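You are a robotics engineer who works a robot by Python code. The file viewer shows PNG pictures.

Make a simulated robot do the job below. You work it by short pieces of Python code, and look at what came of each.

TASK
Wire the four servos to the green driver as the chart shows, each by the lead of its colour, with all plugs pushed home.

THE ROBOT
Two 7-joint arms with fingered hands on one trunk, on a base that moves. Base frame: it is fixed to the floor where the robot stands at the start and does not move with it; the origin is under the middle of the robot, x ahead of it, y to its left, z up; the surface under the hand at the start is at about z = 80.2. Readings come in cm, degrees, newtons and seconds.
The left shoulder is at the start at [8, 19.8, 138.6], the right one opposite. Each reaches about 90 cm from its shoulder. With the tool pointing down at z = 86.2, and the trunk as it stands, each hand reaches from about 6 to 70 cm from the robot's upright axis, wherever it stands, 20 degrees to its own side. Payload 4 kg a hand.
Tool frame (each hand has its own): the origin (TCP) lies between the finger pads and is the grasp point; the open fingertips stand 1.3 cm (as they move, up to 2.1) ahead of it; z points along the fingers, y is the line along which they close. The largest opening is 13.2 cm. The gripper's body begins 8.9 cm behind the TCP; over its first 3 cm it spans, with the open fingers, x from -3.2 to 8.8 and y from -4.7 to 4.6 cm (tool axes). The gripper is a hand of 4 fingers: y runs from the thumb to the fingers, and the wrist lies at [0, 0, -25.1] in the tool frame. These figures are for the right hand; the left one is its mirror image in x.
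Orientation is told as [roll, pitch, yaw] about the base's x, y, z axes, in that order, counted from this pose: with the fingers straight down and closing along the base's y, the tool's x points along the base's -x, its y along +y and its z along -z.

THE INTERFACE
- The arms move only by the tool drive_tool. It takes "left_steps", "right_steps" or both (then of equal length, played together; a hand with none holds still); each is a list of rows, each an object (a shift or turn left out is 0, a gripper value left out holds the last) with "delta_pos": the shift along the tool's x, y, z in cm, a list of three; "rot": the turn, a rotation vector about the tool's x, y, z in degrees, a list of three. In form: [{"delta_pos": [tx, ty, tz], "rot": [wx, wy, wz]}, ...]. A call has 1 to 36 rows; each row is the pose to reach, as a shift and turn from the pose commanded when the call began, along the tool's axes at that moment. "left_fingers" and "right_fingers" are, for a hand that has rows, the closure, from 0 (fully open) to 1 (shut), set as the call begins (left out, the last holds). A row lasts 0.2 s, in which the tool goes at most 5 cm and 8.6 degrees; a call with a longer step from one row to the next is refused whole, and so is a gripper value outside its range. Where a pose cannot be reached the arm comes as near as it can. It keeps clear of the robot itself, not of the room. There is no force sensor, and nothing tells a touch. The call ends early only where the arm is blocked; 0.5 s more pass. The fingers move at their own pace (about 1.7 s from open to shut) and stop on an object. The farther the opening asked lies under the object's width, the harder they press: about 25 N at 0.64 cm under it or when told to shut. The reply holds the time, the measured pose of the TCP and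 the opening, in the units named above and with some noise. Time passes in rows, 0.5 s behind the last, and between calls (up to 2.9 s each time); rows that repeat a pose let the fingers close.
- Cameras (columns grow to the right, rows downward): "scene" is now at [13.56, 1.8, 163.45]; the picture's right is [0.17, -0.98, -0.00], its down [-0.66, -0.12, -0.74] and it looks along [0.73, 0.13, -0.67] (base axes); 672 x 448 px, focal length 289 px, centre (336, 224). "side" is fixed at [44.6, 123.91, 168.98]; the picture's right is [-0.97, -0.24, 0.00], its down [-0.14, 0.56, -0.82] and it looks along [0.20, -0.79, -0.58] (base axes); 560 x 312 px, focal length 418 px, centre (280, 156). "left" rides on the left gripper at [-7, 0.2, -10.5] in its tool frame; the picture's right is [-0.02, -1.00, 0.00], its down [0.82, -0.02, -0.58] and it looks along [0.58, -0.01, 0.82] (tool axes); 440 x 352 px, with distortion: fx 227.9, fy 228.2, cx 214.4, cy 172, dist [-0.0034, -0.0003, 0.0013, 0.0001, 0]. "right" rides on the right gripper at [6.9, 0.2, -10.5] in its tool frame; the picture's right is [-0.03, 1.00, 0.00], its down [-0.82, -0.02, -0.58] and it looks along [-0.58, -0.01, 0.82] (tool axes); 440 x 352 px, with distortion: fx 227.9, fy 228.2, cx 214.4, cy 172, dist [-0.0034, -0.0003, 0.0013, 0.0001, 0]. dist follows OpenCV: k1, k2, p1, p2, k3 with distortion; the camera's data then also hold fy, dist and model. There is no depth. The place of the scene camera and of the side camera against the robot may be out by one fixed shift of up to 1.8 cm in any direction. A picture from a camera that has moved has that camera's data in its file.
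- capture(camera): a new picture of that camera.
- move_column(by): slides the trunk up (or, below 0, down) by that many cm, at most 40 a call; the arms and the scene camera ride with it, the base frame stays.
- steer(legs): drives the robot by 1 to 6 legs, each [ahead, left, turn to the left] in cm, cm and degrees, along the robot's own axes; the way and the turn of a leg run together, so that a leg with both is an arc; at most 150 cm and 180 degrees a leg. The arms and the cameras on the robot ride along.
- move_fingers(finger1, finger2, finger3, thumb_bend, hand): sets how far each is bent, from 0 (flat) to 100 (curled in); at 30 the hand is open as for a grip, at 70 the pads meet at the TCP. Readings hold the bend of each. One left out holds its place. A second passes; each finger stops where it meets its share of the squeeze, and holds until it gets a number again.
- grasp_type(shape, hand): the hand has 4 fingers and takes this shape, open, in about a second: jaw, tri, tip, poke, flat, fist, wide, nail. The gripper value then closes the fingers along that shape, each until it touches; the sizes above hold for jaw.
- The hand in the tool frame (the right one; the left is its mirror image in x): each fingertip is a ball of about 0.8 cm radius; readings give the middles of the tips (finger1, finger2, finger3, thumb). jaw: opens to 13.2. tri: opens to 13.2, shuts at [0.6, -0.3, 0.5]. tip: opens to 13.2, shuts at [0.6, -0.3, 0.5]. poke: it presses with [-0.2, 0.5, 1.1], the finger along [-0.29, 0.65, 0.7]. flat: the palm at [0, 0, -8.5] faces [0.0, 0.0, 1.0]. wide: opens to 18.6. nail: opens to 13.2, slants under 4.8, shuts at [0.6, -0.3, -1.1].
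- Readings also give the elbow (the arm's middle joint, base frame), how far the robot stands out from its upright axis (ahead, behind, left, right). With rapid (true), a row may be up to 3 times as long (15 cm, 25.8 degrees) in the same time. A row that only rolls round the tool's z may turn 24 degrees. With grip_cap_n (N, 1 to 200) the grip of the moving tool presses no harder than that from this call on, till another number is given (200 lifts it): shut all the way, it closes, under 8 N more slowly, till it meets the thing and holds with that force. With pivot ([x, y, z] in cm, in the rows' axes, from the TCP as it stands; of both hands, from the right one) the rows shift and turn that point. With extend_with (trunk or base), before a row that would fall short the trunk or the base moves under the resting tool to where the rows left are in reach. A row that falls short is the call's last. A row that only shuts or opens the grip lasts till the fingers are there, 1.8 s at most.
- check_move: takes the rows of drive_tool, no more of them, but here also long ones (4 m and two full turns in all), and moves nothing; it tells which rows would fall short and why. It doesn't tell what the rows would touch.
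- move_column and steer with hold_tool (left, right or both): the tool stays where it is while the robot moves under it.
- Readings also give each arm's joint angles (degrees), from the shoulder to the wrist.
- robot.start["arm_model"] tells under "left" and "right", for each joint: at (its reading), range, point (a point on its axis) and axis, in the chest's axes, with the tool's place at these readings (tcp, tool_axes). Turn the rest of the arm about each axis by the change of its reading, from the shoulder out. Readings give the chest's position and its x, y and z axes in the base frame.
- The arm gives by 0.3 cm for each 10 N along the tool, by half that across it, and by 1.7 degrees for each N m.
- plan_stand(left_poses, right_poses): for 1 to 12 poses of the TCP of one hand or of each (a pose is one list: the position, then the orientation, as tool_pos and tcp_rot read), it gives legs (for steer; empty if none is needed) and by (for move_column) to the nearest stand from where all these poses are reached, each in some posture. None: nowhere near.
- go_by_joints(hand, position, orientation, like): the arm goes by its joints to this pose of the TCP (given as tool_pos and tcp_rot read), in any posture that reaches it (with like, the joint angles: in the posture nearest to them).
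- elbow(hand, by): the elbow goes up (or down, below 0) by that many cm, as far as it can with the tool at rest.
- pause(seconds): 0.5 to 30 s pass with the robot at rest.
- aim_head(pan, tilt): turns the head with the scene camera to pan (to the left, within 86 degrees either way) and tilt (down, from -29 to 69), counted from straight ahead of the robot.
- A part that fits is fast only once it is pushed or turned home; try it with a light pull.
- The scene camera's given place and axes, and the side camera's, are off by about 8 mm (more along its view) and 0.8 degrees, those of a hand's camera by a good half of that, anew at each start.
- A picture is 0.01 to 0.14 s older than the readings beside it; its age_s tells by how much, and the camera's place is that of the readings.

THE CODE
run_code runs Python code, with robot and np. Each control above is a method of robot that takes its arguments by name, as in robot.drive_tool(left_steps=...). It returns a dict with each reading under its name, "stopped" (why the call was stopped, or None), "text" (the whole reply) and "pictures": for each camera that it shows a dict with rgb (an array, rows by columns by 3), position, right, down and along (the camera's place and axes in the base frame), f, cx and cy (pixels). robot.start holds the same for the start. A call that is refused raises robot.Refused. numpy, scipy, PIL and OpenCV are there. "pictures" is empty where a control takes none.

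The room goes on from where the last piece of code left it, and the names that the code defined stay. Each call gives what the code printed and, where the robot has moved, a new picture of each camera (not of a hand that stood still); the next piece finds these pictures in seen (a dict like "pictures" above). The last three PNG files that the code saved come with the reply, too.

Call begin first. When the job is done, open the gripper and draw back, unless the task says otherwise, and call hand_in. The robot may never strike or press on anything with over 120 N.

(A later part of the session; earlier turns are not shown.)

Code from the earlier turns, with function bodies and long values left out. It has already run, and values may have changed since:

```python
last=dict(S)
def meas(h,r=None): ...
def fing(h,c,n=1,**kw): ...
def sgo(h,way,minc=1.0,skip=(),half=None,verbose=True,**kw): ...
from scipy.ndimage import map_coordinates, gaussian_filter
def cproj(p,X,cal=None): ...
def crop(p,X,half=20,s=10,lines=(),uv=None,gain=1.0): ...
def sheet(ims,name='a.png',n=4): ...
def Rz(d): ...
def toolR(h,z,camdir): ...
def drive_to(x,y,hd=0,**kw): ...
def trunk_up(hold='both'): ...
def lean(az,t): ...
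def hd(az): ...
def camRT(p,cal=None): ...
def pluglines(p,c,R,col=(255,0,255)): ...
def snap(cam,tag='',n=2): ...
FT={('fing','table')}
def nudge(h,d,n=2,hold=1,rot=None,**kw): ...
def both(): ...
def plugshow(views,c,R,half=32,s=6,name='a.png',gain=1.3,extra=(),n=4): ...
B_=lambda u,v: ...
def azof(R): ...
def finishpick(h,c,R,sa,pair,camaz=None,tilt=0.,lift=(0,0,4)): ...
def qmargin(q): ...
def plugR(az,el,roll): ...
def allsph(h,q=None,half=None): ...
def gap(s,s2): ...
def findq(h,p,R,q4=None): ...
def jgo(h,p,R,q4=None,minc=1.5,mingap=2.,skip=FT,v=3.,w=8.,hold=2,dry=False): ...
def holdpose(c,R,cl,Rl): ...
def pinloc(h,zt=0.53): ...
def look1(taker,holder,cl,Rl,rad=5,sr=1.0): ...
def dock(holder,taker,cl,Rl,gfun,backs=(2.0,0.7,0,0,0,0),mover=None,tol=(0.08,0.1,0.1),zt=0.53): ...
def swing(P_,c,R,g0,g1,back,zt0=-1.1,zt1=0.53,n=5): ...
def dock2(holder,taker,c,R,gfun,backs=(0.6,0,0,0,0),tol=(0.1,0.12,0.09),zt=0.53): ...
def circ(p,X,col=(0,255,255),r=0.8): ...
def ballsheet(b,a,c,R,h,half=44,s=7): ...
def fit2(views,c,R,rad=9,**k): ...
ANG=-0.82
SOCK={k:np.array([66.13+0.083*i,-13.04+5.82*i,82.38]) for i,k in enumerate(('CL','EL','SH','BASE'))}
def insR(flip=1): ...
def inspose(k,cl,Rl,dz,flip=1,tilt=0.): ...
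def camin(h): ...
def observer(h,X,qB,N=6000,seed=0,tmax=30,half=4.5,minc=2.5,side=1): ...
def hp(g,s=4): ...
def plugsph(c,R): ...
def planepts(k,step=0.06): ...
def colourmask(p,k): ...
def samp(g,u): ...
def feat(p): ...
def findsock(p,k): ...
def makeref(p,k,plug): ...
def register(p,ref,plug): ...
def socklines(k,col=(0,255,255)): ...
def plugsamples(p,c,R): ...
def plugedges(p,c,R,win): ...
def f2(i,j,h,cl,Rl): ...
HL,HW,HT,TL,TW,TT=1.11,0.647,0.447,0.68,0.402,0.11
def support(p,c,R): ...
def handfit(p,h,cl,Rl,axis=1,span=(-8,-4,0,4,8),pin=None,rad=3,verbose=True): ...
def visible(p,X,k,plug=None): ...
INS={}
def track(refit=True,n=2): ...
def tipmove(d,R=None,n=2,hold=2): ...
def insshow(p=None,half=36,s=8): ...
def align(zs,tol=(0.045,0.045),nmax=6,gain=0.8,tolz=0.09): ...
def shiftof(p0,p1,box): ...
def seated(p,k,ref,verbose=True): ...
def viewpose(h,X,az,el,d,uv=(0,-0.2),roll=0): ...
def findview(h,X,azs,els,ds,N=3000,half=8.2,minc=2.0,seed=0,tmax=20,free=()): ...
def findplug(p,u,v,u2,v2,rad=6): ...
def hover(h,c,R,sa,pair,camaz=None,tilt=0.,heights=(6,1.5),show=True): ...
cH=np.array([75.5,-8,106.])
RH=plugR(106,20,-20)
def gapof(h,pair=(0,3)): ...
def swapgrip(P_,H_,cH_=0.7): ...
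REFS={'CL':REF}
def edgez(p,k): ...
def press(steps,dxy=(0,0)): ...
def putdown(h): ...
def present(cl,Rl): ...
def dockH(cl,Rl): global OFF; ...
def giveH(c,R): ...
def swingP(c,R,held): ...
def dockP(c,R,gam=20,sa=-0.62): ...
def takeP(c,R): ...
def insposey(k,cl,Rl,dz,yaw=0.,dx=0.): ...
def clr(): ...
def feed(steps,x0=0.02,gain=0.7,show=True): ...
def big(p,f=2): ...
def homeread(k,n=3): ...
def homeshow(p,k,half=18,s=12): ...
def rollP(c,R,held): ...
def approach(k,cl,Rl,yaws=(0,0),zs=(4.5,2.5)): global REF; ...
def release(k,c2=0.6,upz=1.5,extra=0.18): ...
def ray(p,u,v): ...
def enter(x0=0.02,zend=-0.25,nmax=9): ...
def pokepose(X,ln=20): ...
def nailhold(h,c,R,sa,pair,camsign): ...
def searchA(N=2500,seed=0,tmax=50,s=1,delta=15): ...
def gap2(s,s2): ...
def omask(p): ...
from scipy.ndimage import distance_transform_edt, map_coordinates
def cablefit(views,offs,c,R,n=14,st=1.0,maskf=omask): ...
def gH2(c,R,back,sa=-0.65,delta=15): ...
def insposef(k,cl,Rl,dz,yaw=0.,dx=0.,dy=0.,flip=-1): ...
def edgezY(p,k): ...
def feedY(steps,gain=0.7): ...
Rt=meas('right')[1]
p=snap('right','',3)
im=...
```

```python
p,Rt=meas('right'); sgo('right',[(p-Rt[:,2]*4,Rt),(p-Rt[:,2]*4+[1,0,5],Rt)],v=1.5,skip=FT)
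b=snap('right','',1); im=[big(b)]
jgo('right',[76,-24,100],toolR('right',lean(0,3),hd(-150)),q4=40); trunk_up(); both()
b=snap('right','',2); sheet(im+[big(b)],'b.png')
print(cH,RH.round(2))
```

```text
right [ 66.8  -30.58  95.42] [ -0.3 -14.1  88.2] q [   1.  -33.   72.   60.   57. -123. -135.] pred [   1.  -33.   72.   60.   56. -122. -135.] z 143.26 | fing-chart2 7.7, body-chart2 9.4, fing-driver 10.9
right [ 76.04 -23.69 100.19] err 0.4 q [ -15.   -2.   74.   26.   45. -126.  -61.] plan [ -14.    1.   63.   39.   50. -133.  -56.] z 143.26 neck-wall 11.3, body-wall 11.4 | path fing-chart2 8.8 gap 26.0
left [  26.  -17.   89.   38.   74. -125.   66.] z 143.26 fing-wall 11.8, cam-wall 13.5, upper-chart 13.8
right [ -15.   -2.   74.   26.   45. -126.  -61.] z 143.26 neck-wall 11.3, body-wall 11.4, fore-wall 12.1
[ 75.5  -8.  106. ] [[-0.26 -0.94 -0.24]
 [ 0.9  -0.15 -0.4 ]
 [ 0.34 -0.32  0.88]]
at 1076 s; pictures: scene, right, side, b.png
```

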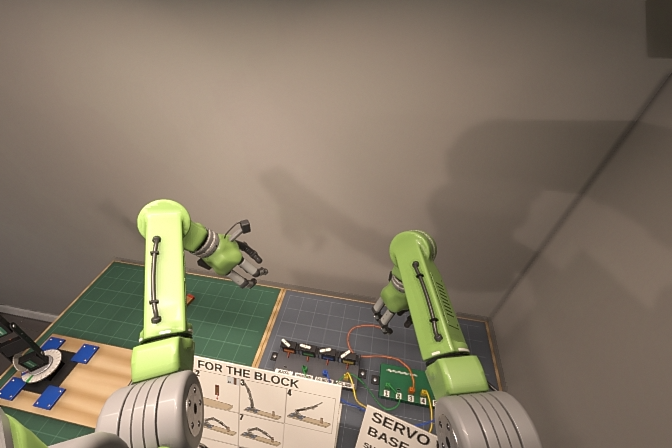

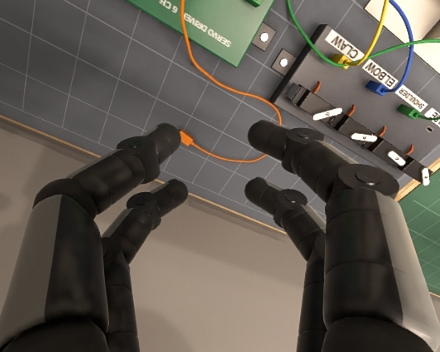

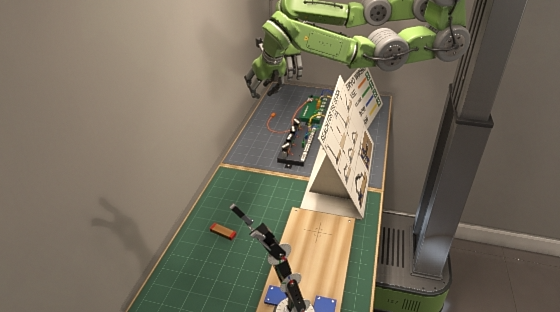

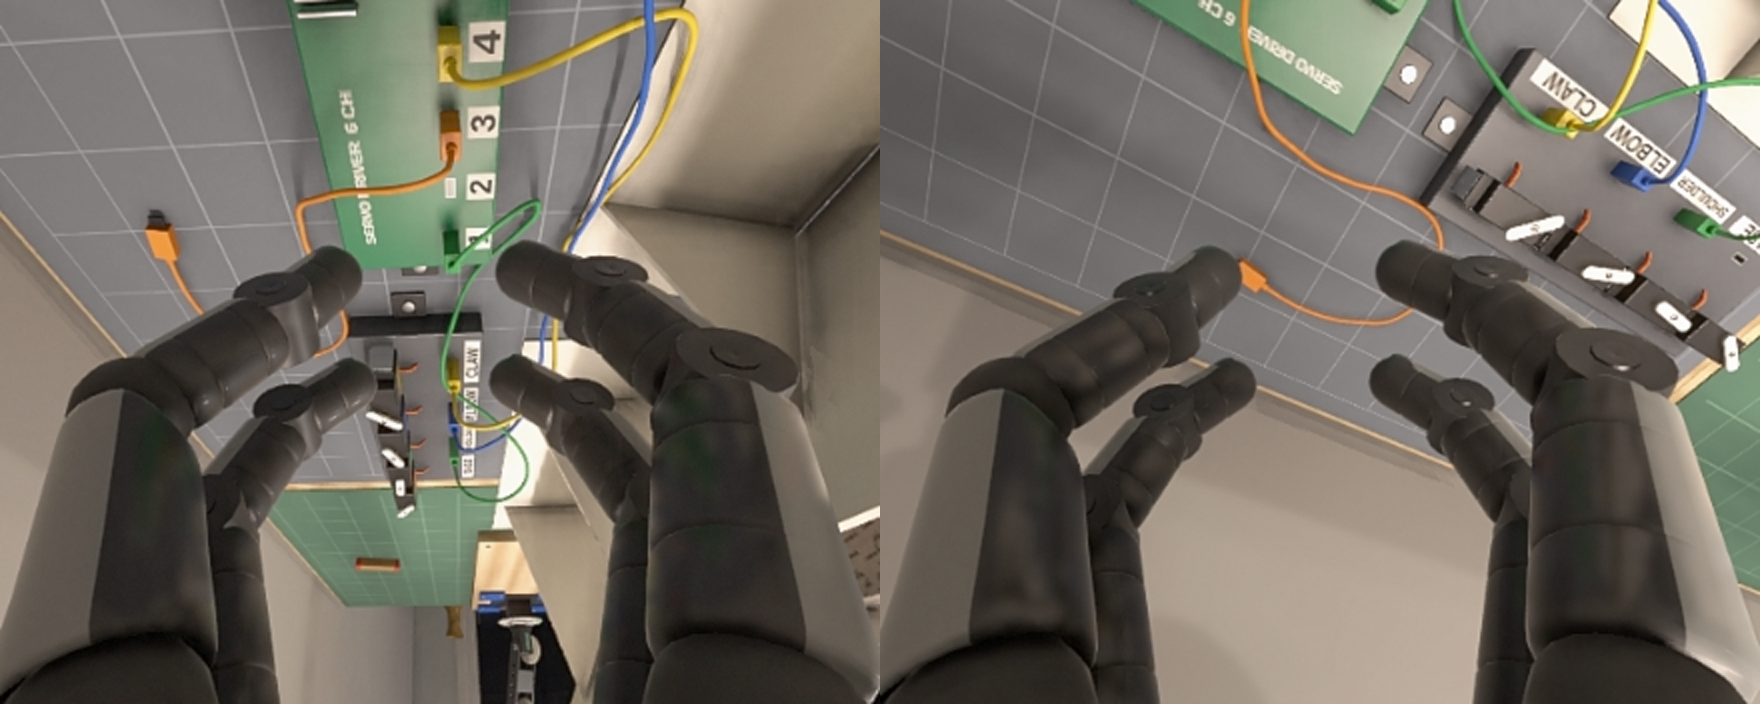

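```python
jgo('right',[72,-24,99],toolR('right',lean(0,3),hd(150)),q4=40)
drive_to(28.1,-10); trunk_up()
jgo('right',[76,-20,97],toolR('right',lean(0,3),hd(110))); trunk_up(); both()
b=snap('right','',2); sheet([big(b)],'b.png'); print(cproj(b,np.array([83,-24,81.])))
```

```text
right [ 72.05 -23.98  98.94] err 0.1 q [ -16.  -16.   88.   24.   43. -122.   -2.] plan [ -16.  -13.   74.   39.   48. -130.    3.] z 142.35 cam-chart 9.8, cam-chart2 11.5 | path cam-chart 9.9 gap 26.1
base [28.07, -9.95, 0.1] None
right [ 75.97 -19.93  96.91] err 0.1 q [ -13.  -19.   89.   25.   42. -120.   34.] plan [ -13.  -19.   89.   21.   39. -116.   32.] z 141.88 fing-servo 10.4, fing-wall 11.3 | path fing-servo 10.4 gap 26.1
left [  26.  -17.   92.   36.   74. -126.   67.] z 141.88 fing-wall 7.1, cam-wall 8.8, body-wall 9.8
right [ -13.  -19.   89.   25.   42. -120.   34.] z 141.88 fing-servo 10.4, fing-wall 11.3, neck-wall 11.6
[[263.66 139.99]]
at 1083 s; pictures: scene, right, left, side, b.png
```

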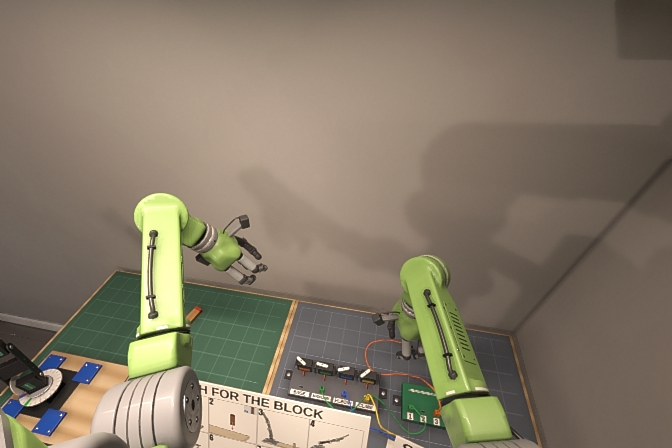

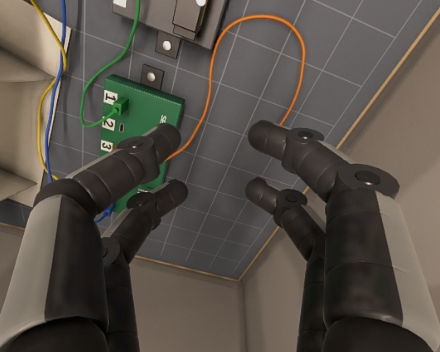

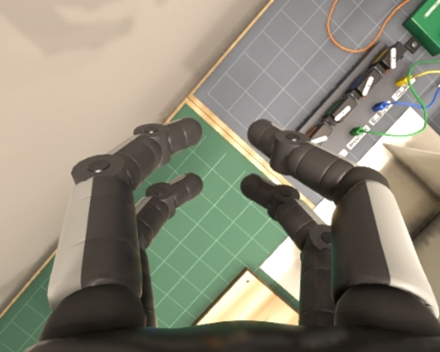

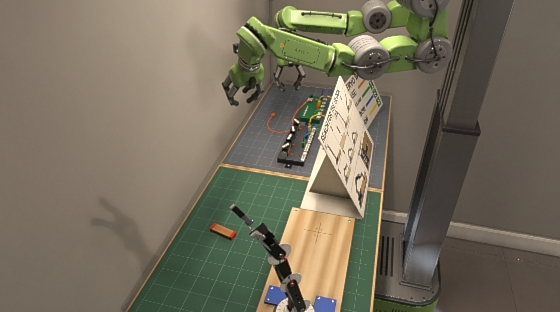

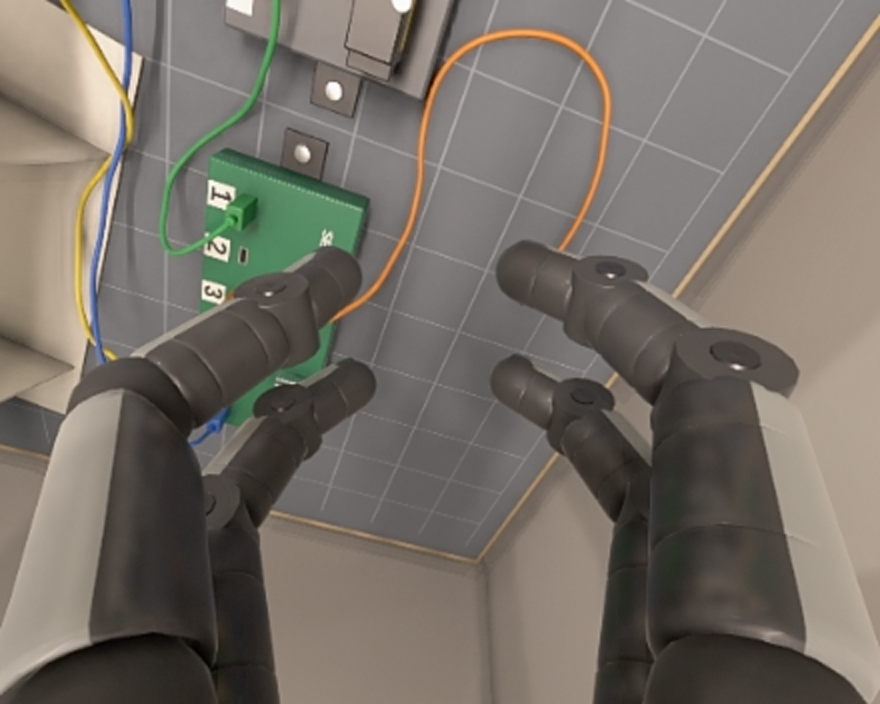

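```python
jgo('right',[81,-23,95],toolR('right',lean(0,4),hd(100))); trunk_up(); both()
b=snap('right','',2); u=cproj(b,np.array([83,-24,81.]))[0]; print(u); sheet([big(b),crop(b,np.array([83,-24,81.]),44,8,gain=1.2)],'b.png')
```

```text
right [ 81.22 -23.12  95.  ] err 0.3 q [  -8.   -2.   75.   18.   40. -117.   37.] plan [  -9.   -1.   74.   18.   39. -116.   37.] z 141.31 neck-wall 6.0, fing-wall 6.1 | path neck-wall 5.8 gap 26.1
left [  26.  -18.   94.   34.   73. -124.   65.] z 142.48 fing-wall 7.0, cam-wall 8.7, body-wall 9.7
right [  -8.   -2.   74.   17.   38. -114.   36.] z 142.48 neck-wall 5.8, fing-wall 5.9, body-wall 6.5
[238.24 106.48]
at 1086 s; pictures: scene, right, side, b.png
```

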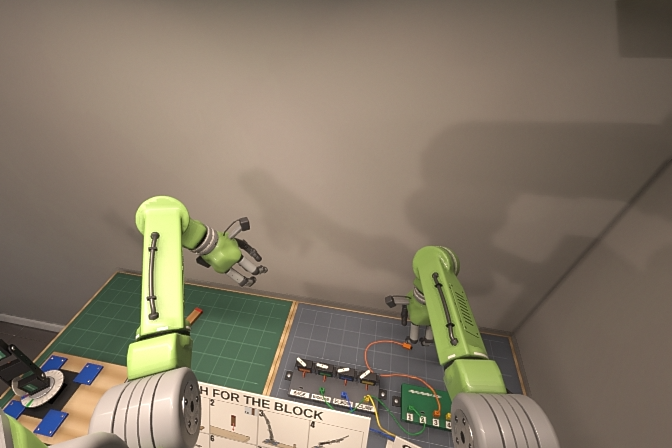

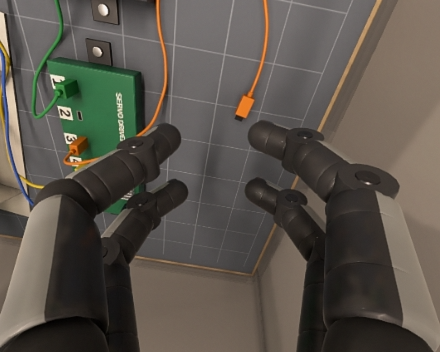

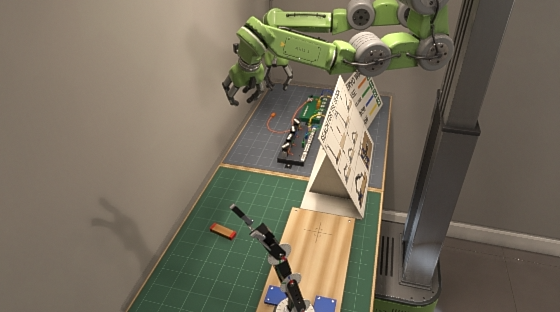

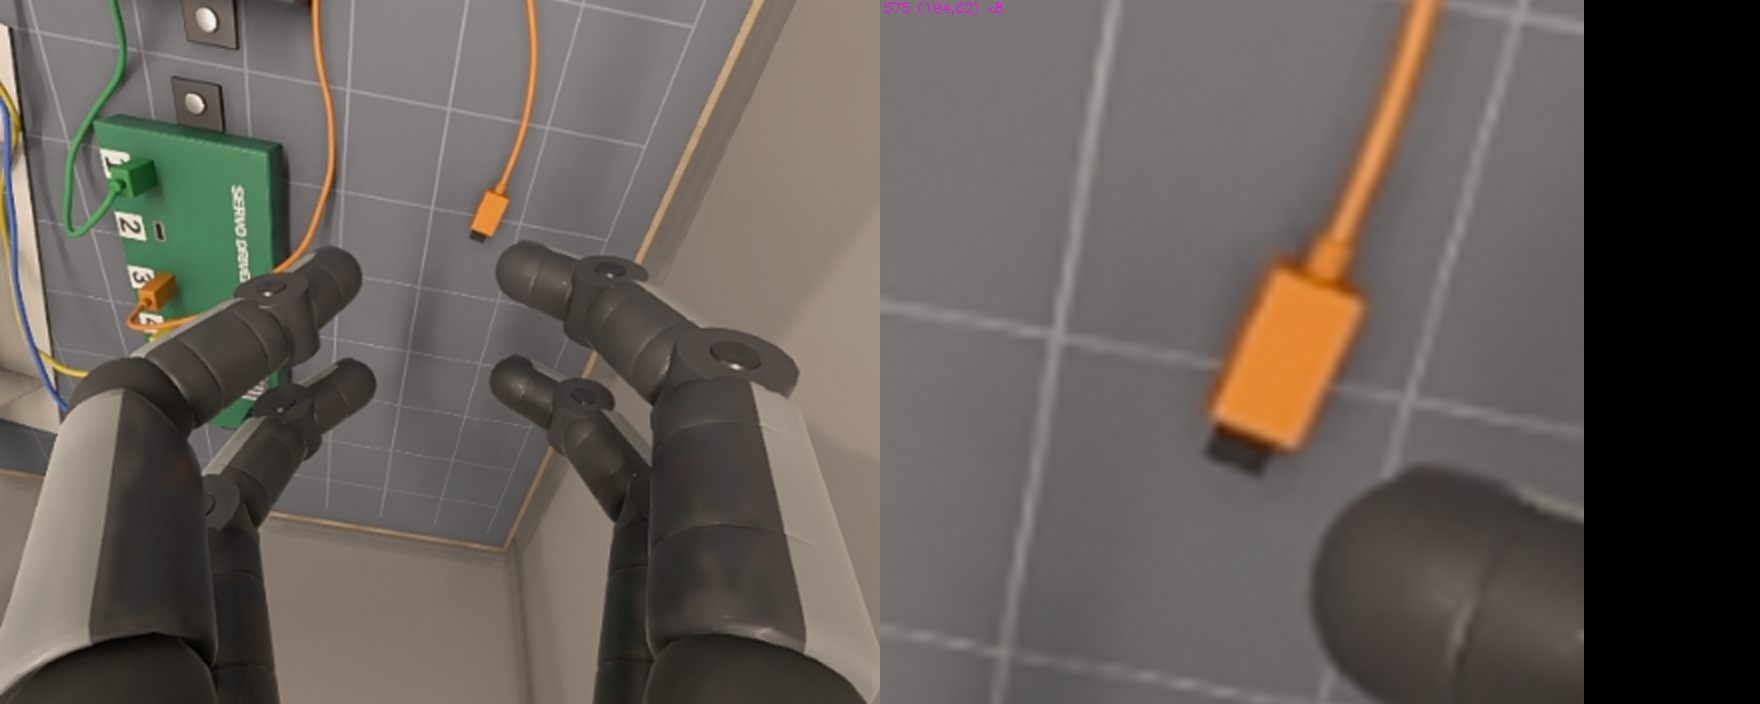

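```python
c,R=findplug(b,244.5,106,238.3,117.5); print(c,azof(R))
res=hover('right',c,R,-0.66,-1,azof(R)+180,tilt=6)
```

```text
plug c [ 83.66 -23.88  80.69] axis [-0.209, -0.977, -0.039] w [0.975, -0.212, 0.073] n [71] res [0.3] sd [0.02 0.02 0.04 2.1  1.93 0.68] off []
[ 83.66 -23.88  80.69] -102.08567367383206
right [ 82.69 -21.27  91.01] err 0.1 q [ -7.  -2.  69.  18.  36. -99.  49.] plan [  -7.   -2.   69.   18.   36. -100.   49.] z 142.46 fing-wall 4.9, body-wall 6.0 | path fing-wall 4.8 gap 26.0
right [ 84.56 -21.4   81.35] [   0.1    6.  -102.3] q [ -7.  12.  49.  10.  30. -82.  41.] pred [ -7.  13.  48.  10.  29. -82.  40.] z 140.9 | fing-wall 3.2, body-wall 4.3, neck-wall 4.8
plug c [ 83.6  -23.94  80.73] axis [-0.22, -0.975, -0.008] w [0.975, -0.22, -0.009] n [136] res [0.15] sd [0.03 0.01 0.03 1.11 0.46 0.29] off []
left [  26.  -18.   97.   32.   74. -126.   67.] z 140.9 fing-wall 7.0, cam-wall 8.7, body-wall 9.7
right [ -7.  12.  49.  10.  30. -82.  41.] z 140.9 fing-wall 3.2, body-wall 4.3, neck-wall 4.8
at 1094 s; pictures: scene, right, side, b.png
```

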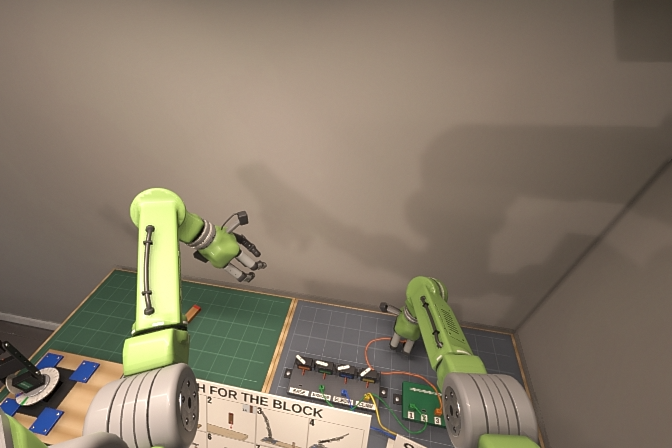

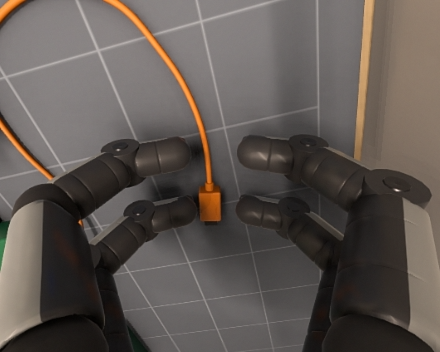

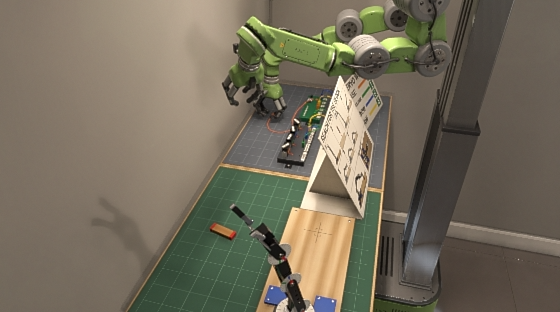

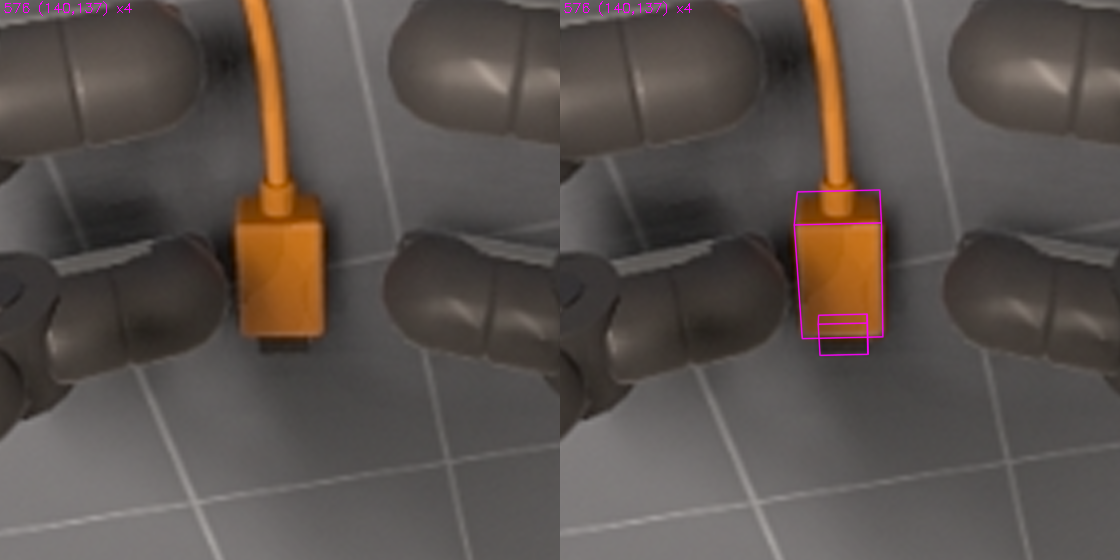

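```python
cl,Rl=finishpick('right',*res,-0.66,-1,azof(res[1])+180,tilt=7,lift=(-.5,.5,4)); both()
```

```text
pick err [-0.07  0.06 -0.05] height 0.41
touch z 80.08 wanted 80.15
[[1.78, 0.43, -1.09], [-1.82, 1.18, -1.22], [-1.8, -1.29, -1.27], [1.79, -0.69, -1.12]]
[[1.78, 0.43, -1.09], [-1.83, 1.23, -1.08], [-1.77, -1.3, -1.09], [1.79, -0.69, -1.12]]
plug c [ 83.14 -23.77  84.76] axis [-0.198, -0.98, 0.001] w [0.98, -0.198, 0.003] n [96] res [0.17] sd [0.05 0.01 0.06 1.06 0.41 0.45] off []
in hand [-2.58 -0.   -0.87] [[-0.99, 0.03, 0.12], [0.03, 1.0, -0.0], [-0.12, 0.0, -0.99]] pinch in plug [-0.75 -0.01  0.3 ]
left [  26.  -17.   97.   32.   74. -126.   67.] z 140.67 fing-wall 7.0, cam-wall 8.8, body-wall 9.8
right [ -7.   5.  59.  11.  32. -87.  44.] z 140.67 fing-wall 3.9, body-wall 5.2, neck-wall 5.7
at 1101 s; pictures: scene, right, side, a.png
```

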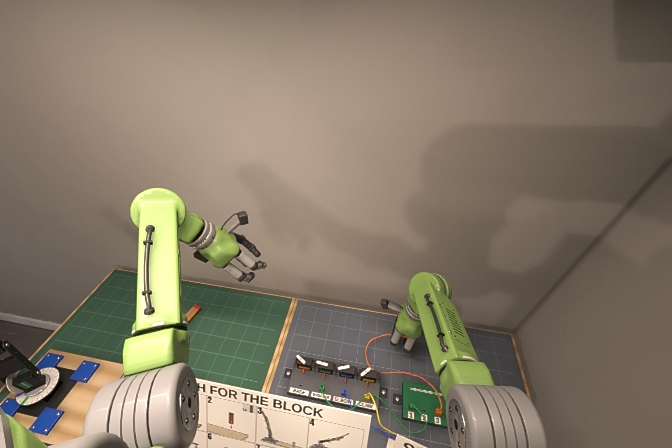

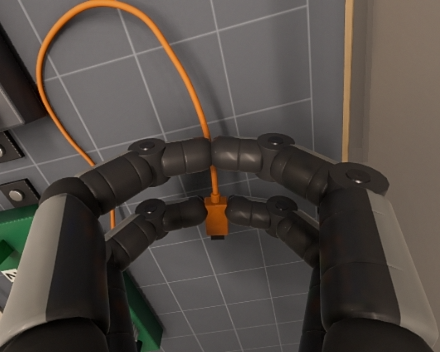

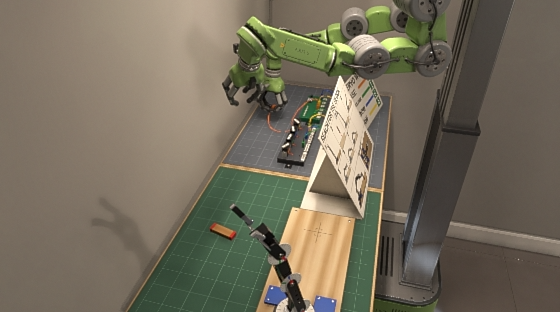

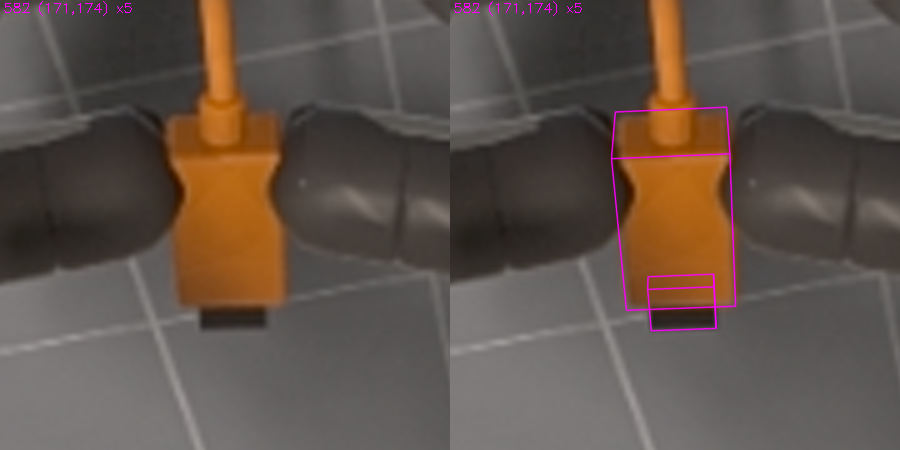

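```python
p,Rt=meas('right'); sgo('right',[(p+[-2.5,1,8],Rt)],v=1.5)
jgo('right',*holdpose(np.array([81,-21,98.]),plugR(5,5,0),cl,Rl),v=2,w=7); trunk_up()
b=snap('right','',1); sheet([big(b)],'a.png'); print(last['right_fingertips']); both()
```

```text
right [ 81.03 -20.12  92.24] [   0.2    7.  -102.8] q [  -9.  -10.   81.   16.   38. -102.   52.] pred [  -9.   -8.   82.   13.   38. -101.   52.] z 140.84 | fing-wall 6.7, body-wall 7.9, neck-wall 8.4
right [ 78.75 -20.95  97.01] err 0.5 q [ -12.  -12.   82.   28.   43. -124.  -39.] plan [ -11.  -13.   89.   18.   40. -118.  -42.] z 140.84 body-wall 9.0, neck-wall 9.2 | path fing-wall 7.0 gap 26.2
[[1.78, 0.43, -1.09], [-1.83, 1.23, -1.08], [-1.77, -1.3, -1.09], [1.79, -0.69, -1.12]]
left [  26.  -18.   96.   31.   73. -124.   65.] z 141.89 fing-wall 7.1, cam-wall 8.8, body-wall 9.8
right [ -12.  -11.   78.   30.   43. -123.  -39.] z 141.89 body-wall 8.9, neck-wall 9.1, fore-wall 9.9
at 1108 s; pictures: scene, right, side, a.png
```

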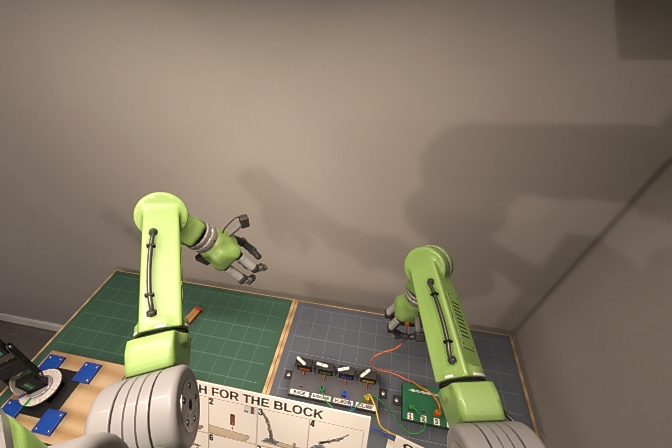

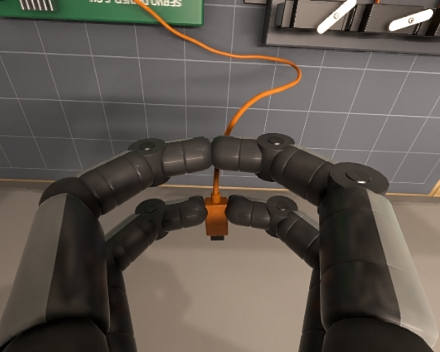

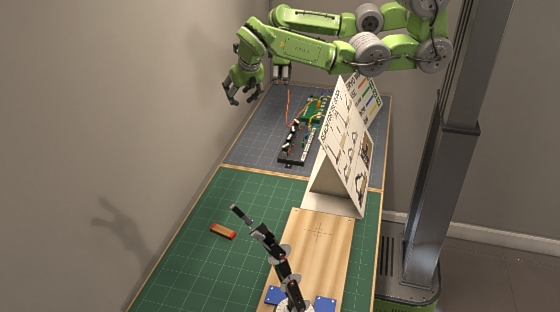

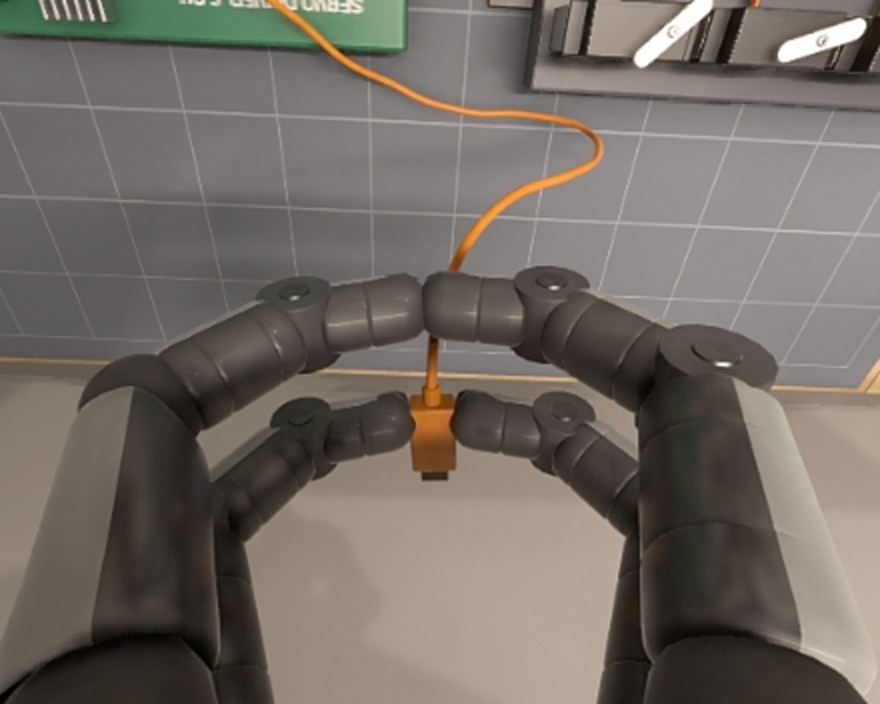

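```python
cl,Rl=present(cl,Rl); both()
```

```text
right [ 77.52 -14.83 102.82] err 0.1 q [ -13.  -30.   74.   69.   51. -114. -137.] plan [ -13.  -37.   89.   54.   46. -105. -143.] z 141.88 fing-wall 11.4, upper-chart2 11.5 | path body-wall 9.2 gap 26.4
left [ 73.38  -4.85 106.8 ] err 0.2 q [   9.  -11.   93.    1.  111. -139.  118.] plan [   9.  -12.   82.   18.  117. -144.  126.] z 140.72 cam-wall 8.2, upper-chart 8.2 | path upper-chart 6.6 gap 6.6
plug c [ 76.78 -12.68 104.29] axis [-0.261, 0.901, 0.346] w [-0.936, -0.149, -0.32] n [92, 102] res [0.16, 0.21] sd [0.03 0.01 0.04 0.51 0.24 0.43] off [[0.01, -0.02, 0.18]]
[-2.65 -0.01 -0.87] [[-0.99, 0.03, 0.13], [0.03, 1.0, 0.0], [-0.13, 0.01, -0.99]]
[(6.617342669386954, 'fing', 'fing')]
left [   9.  -11.   90.    2.  110. -137.  115.] z 142.28 cam-wall 8.3, upper-chart 8.8, fore-chart 9.2
right [ -13.  -32.   77.   65.   49. -111. -139.] z 142.28 fing-wall 11.4, upper-chart2 12.1, fore-chart2 12.5
at 1117 s; pictures: scene, right, left, side, b.png
```

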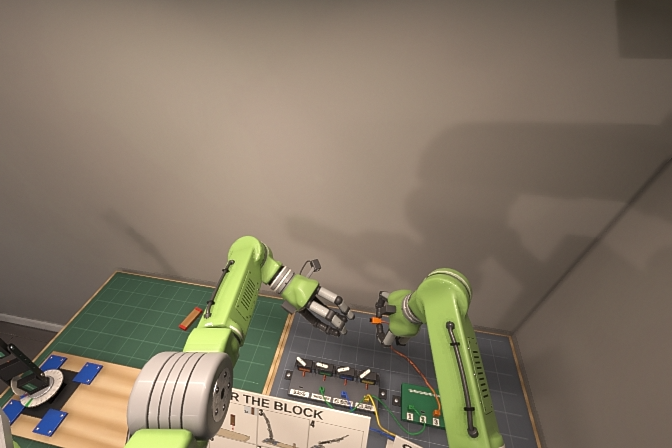

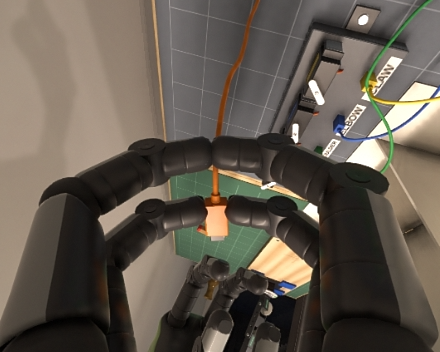

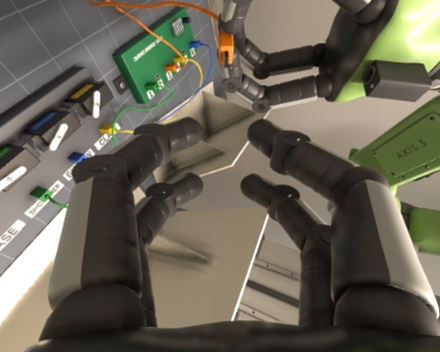

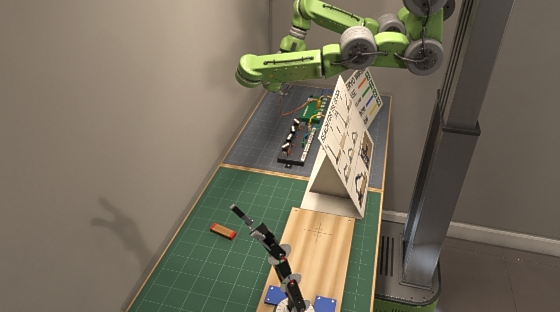

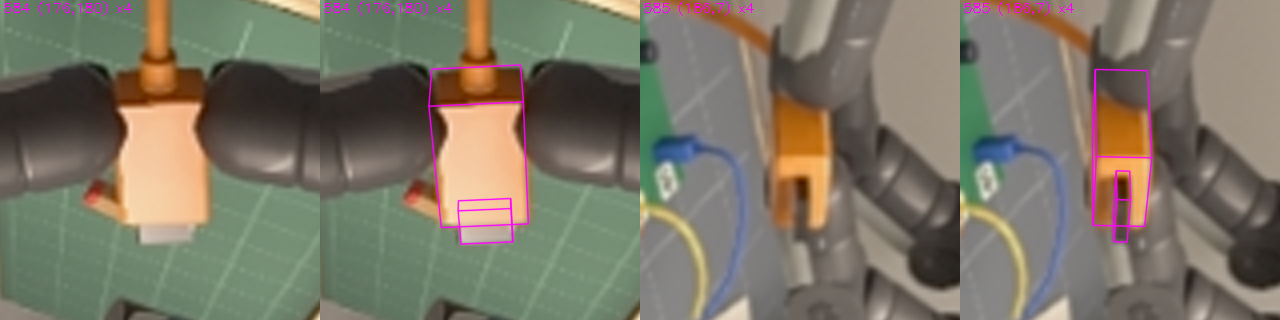

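```python
b,a,c,R=dockH(cl,Rl); sheet([big(b),big(a)],'b.png')
```

```text
back 3 pinch [ 3.61 -0.08 -0.14] vis-kin [ 0.   -0.08  0.26]
 back 1.2 pinch [1.87 0.06 0.12] vis-kin [ 0.05 -0.11  0.17]
 back 0.5 pinch [1.11 0.05 0.06] vis-kin [-0.06 -0.05  0.25]
 back 0 pinch [ 0.66 -0.   -0.  ] vis-kin [ 0.02 -0.08  0.22]
[(0.2633978397640223, 'fing', 'fing'), (3.5767719452785505, 'fing', 'body')]
at 1121 s; pictures: scene, right, side, a.png, b.png
```

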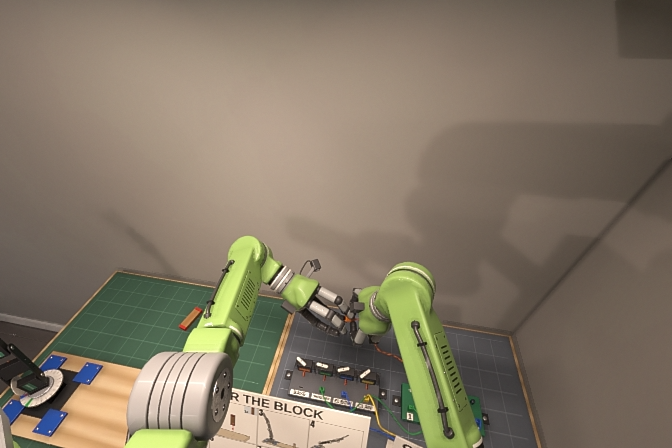

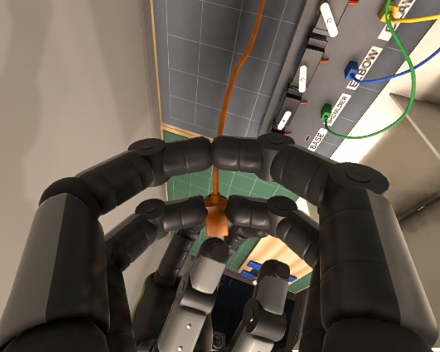

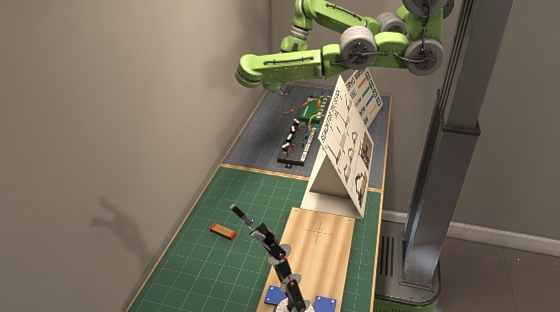

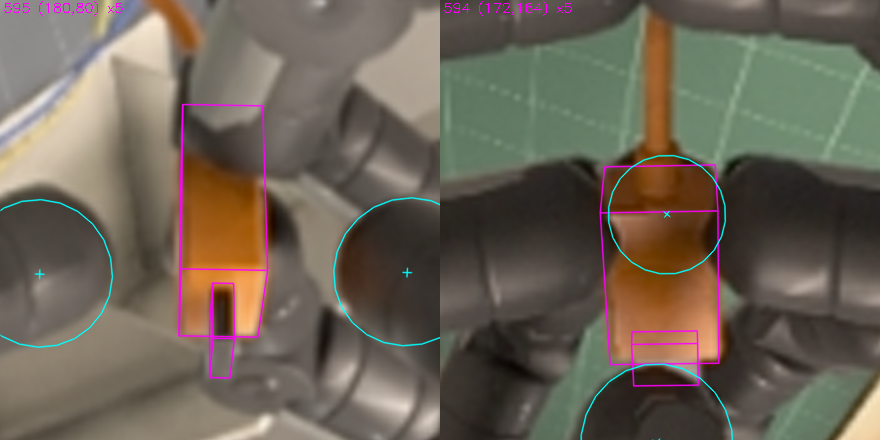

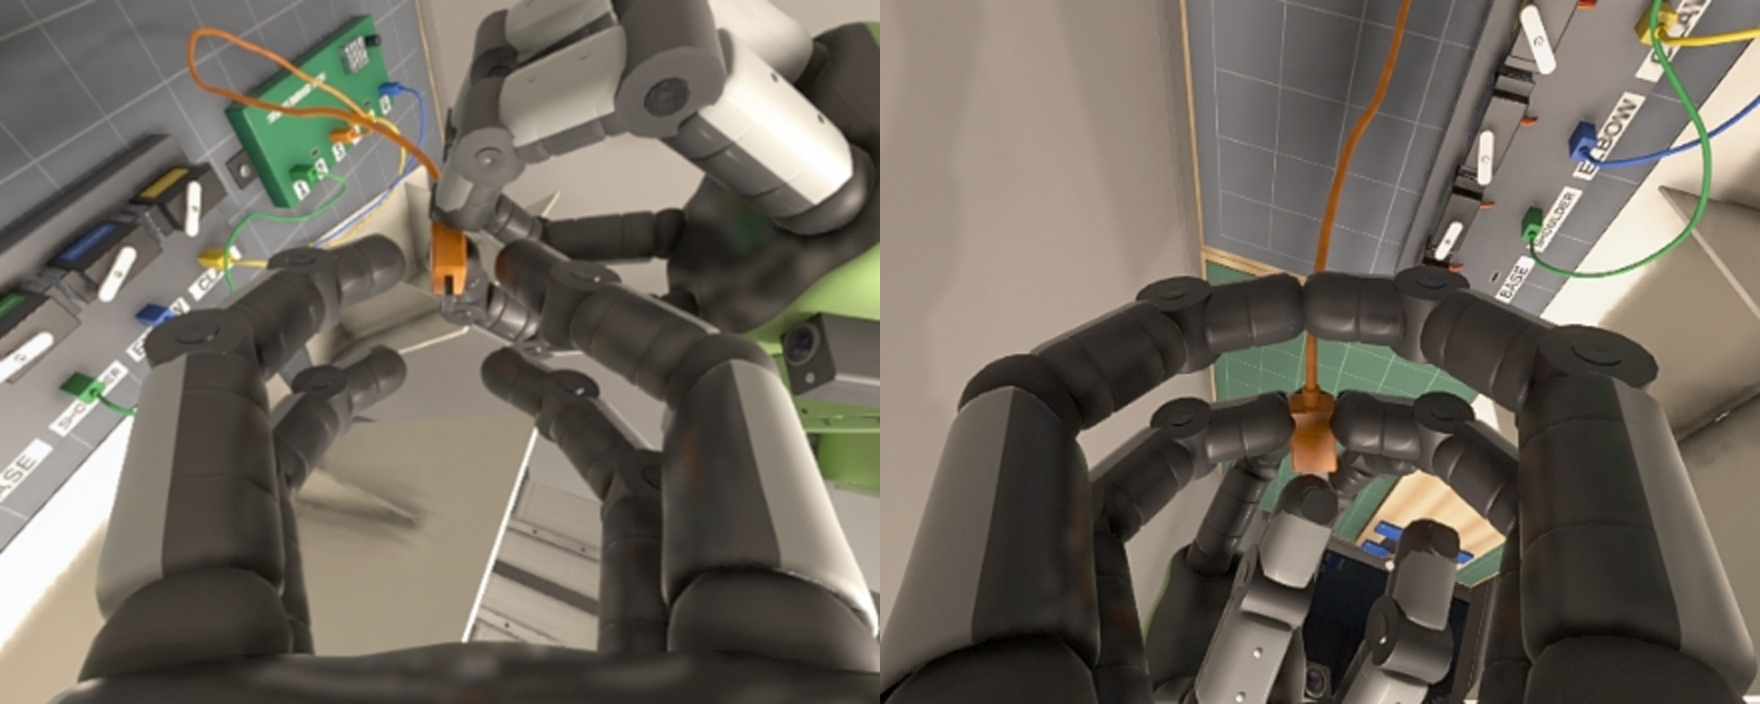

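```python
o=giveH(c,R)
if o: c,R,held=o; b=snap('left','',1); a=snap('right','',1); sheet([big(b),big(a)],'b.png'); plugshow([b],c,R,half=40,s=5)
```

```text
[[-1.84, 1.05, 0.63], [1.84, 0.81, 0.39], [1.79, -0.72, 0.41], [-1.85, -1.13, 0.4]]
left holds: pinch [ 0.61  0.07 -0.07] support 6.755012035369873
at 1125 s; pictures: scene, right, left, side, b.png, a.png
```

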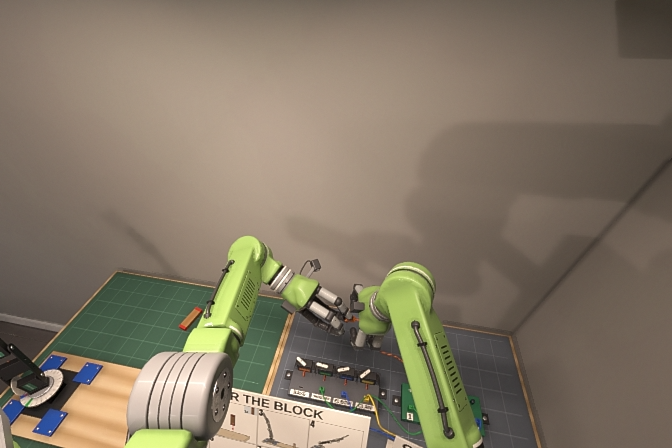

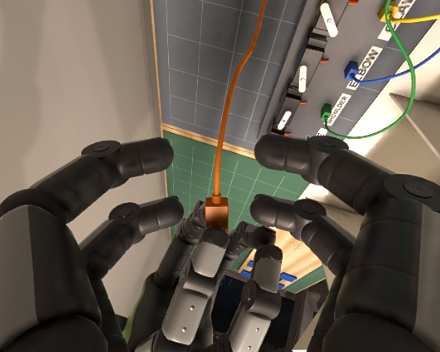

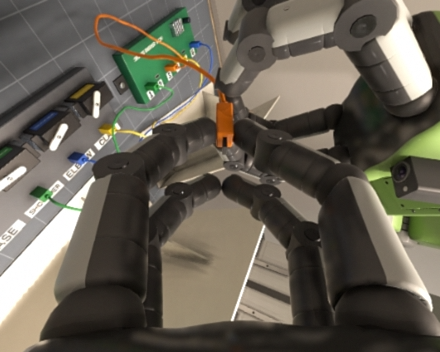

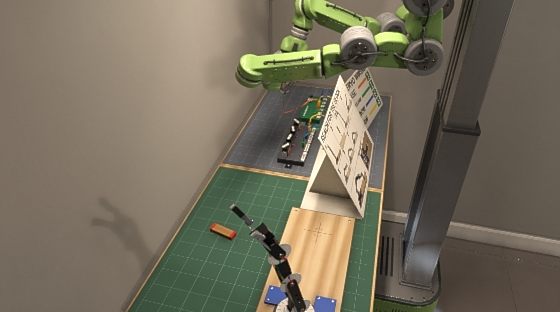

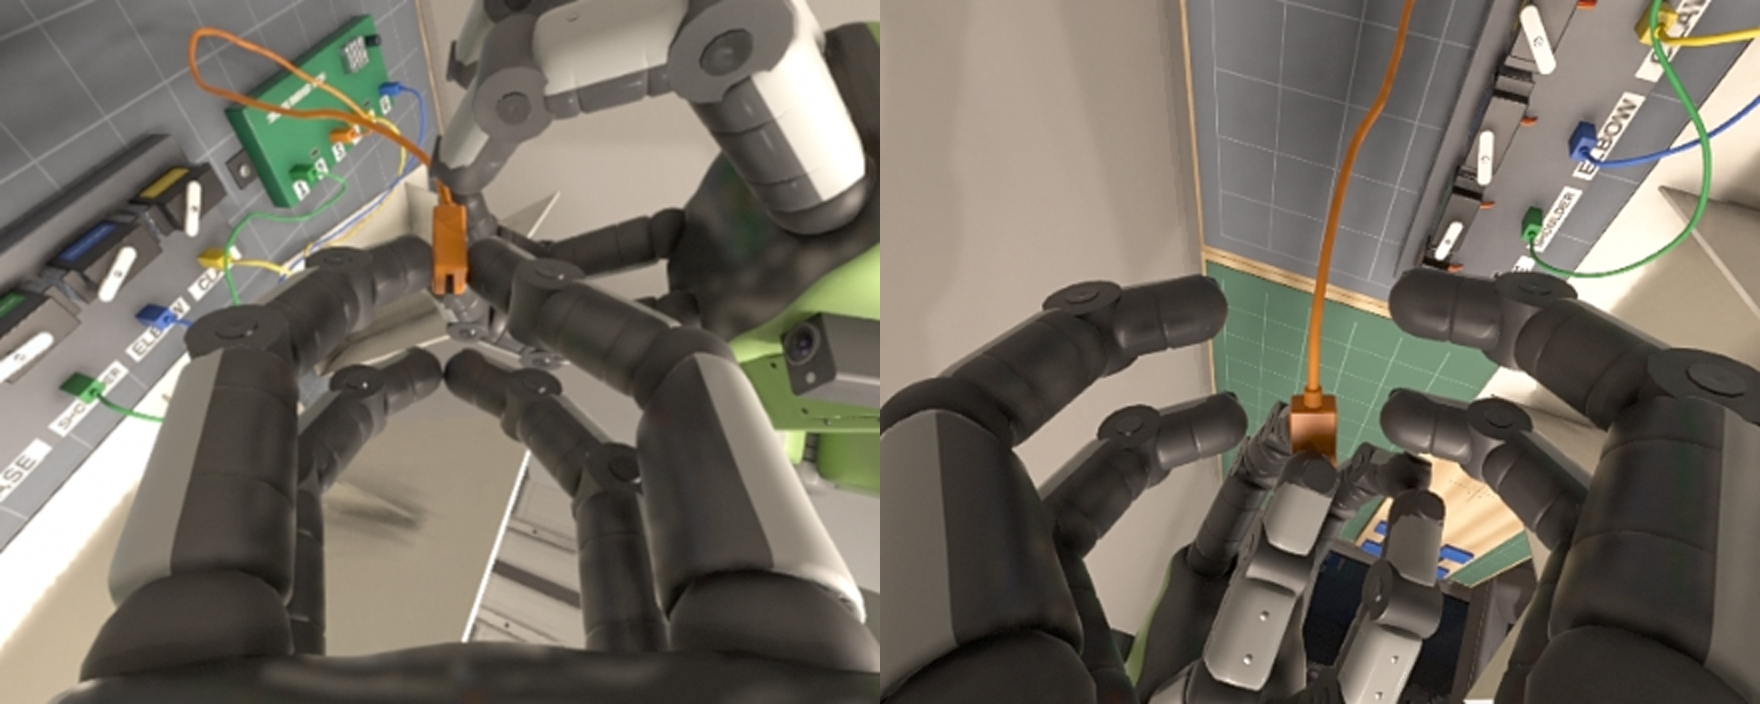

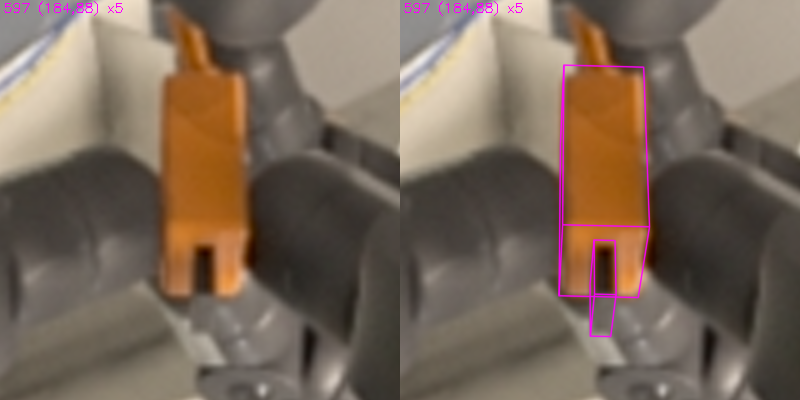

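```python
o=rollP(c,R,held); both()
if o: c,R=o
```

```text
right [ 76.44 -14.09 106.12] err 0.4 q [  11.  -22.   87.   19.  108. -119.   12.] plan [  11.  -22.   86.   18.  107. -118.   10.] z 141.57 fing-wall 11.1, upper-chart2 11.3 | path fing-wall 11.1 gap 2.8
right [ 75.96  -8.72 104.05] [95.  72.  11.6] q [   5.    0.   55.   13.  132. -127.    5.] pred [   5.    4.   55.    4.  131. -127.    0.] z 141.6 | upper-chart2 6.6, fore-chart2 7.0, neck-wall 9.9
[(1.9013521145629642, 'fing', 'fing')] [-0.16  0.04  0.15]
left [   9.  -11.   92.    1.  110. -138.  116.] z 141.6 cam-wall 8.3, upper-chart 8.6, fore-chart 9.0
right [   5.    0.   55.   13.  132. -127.    5.] z 141.6 upper-chart2 6.6, fore-chart2 7.0, neck-wall 9.9
at 1139 s; pictures: scene, right, side, b.png
```

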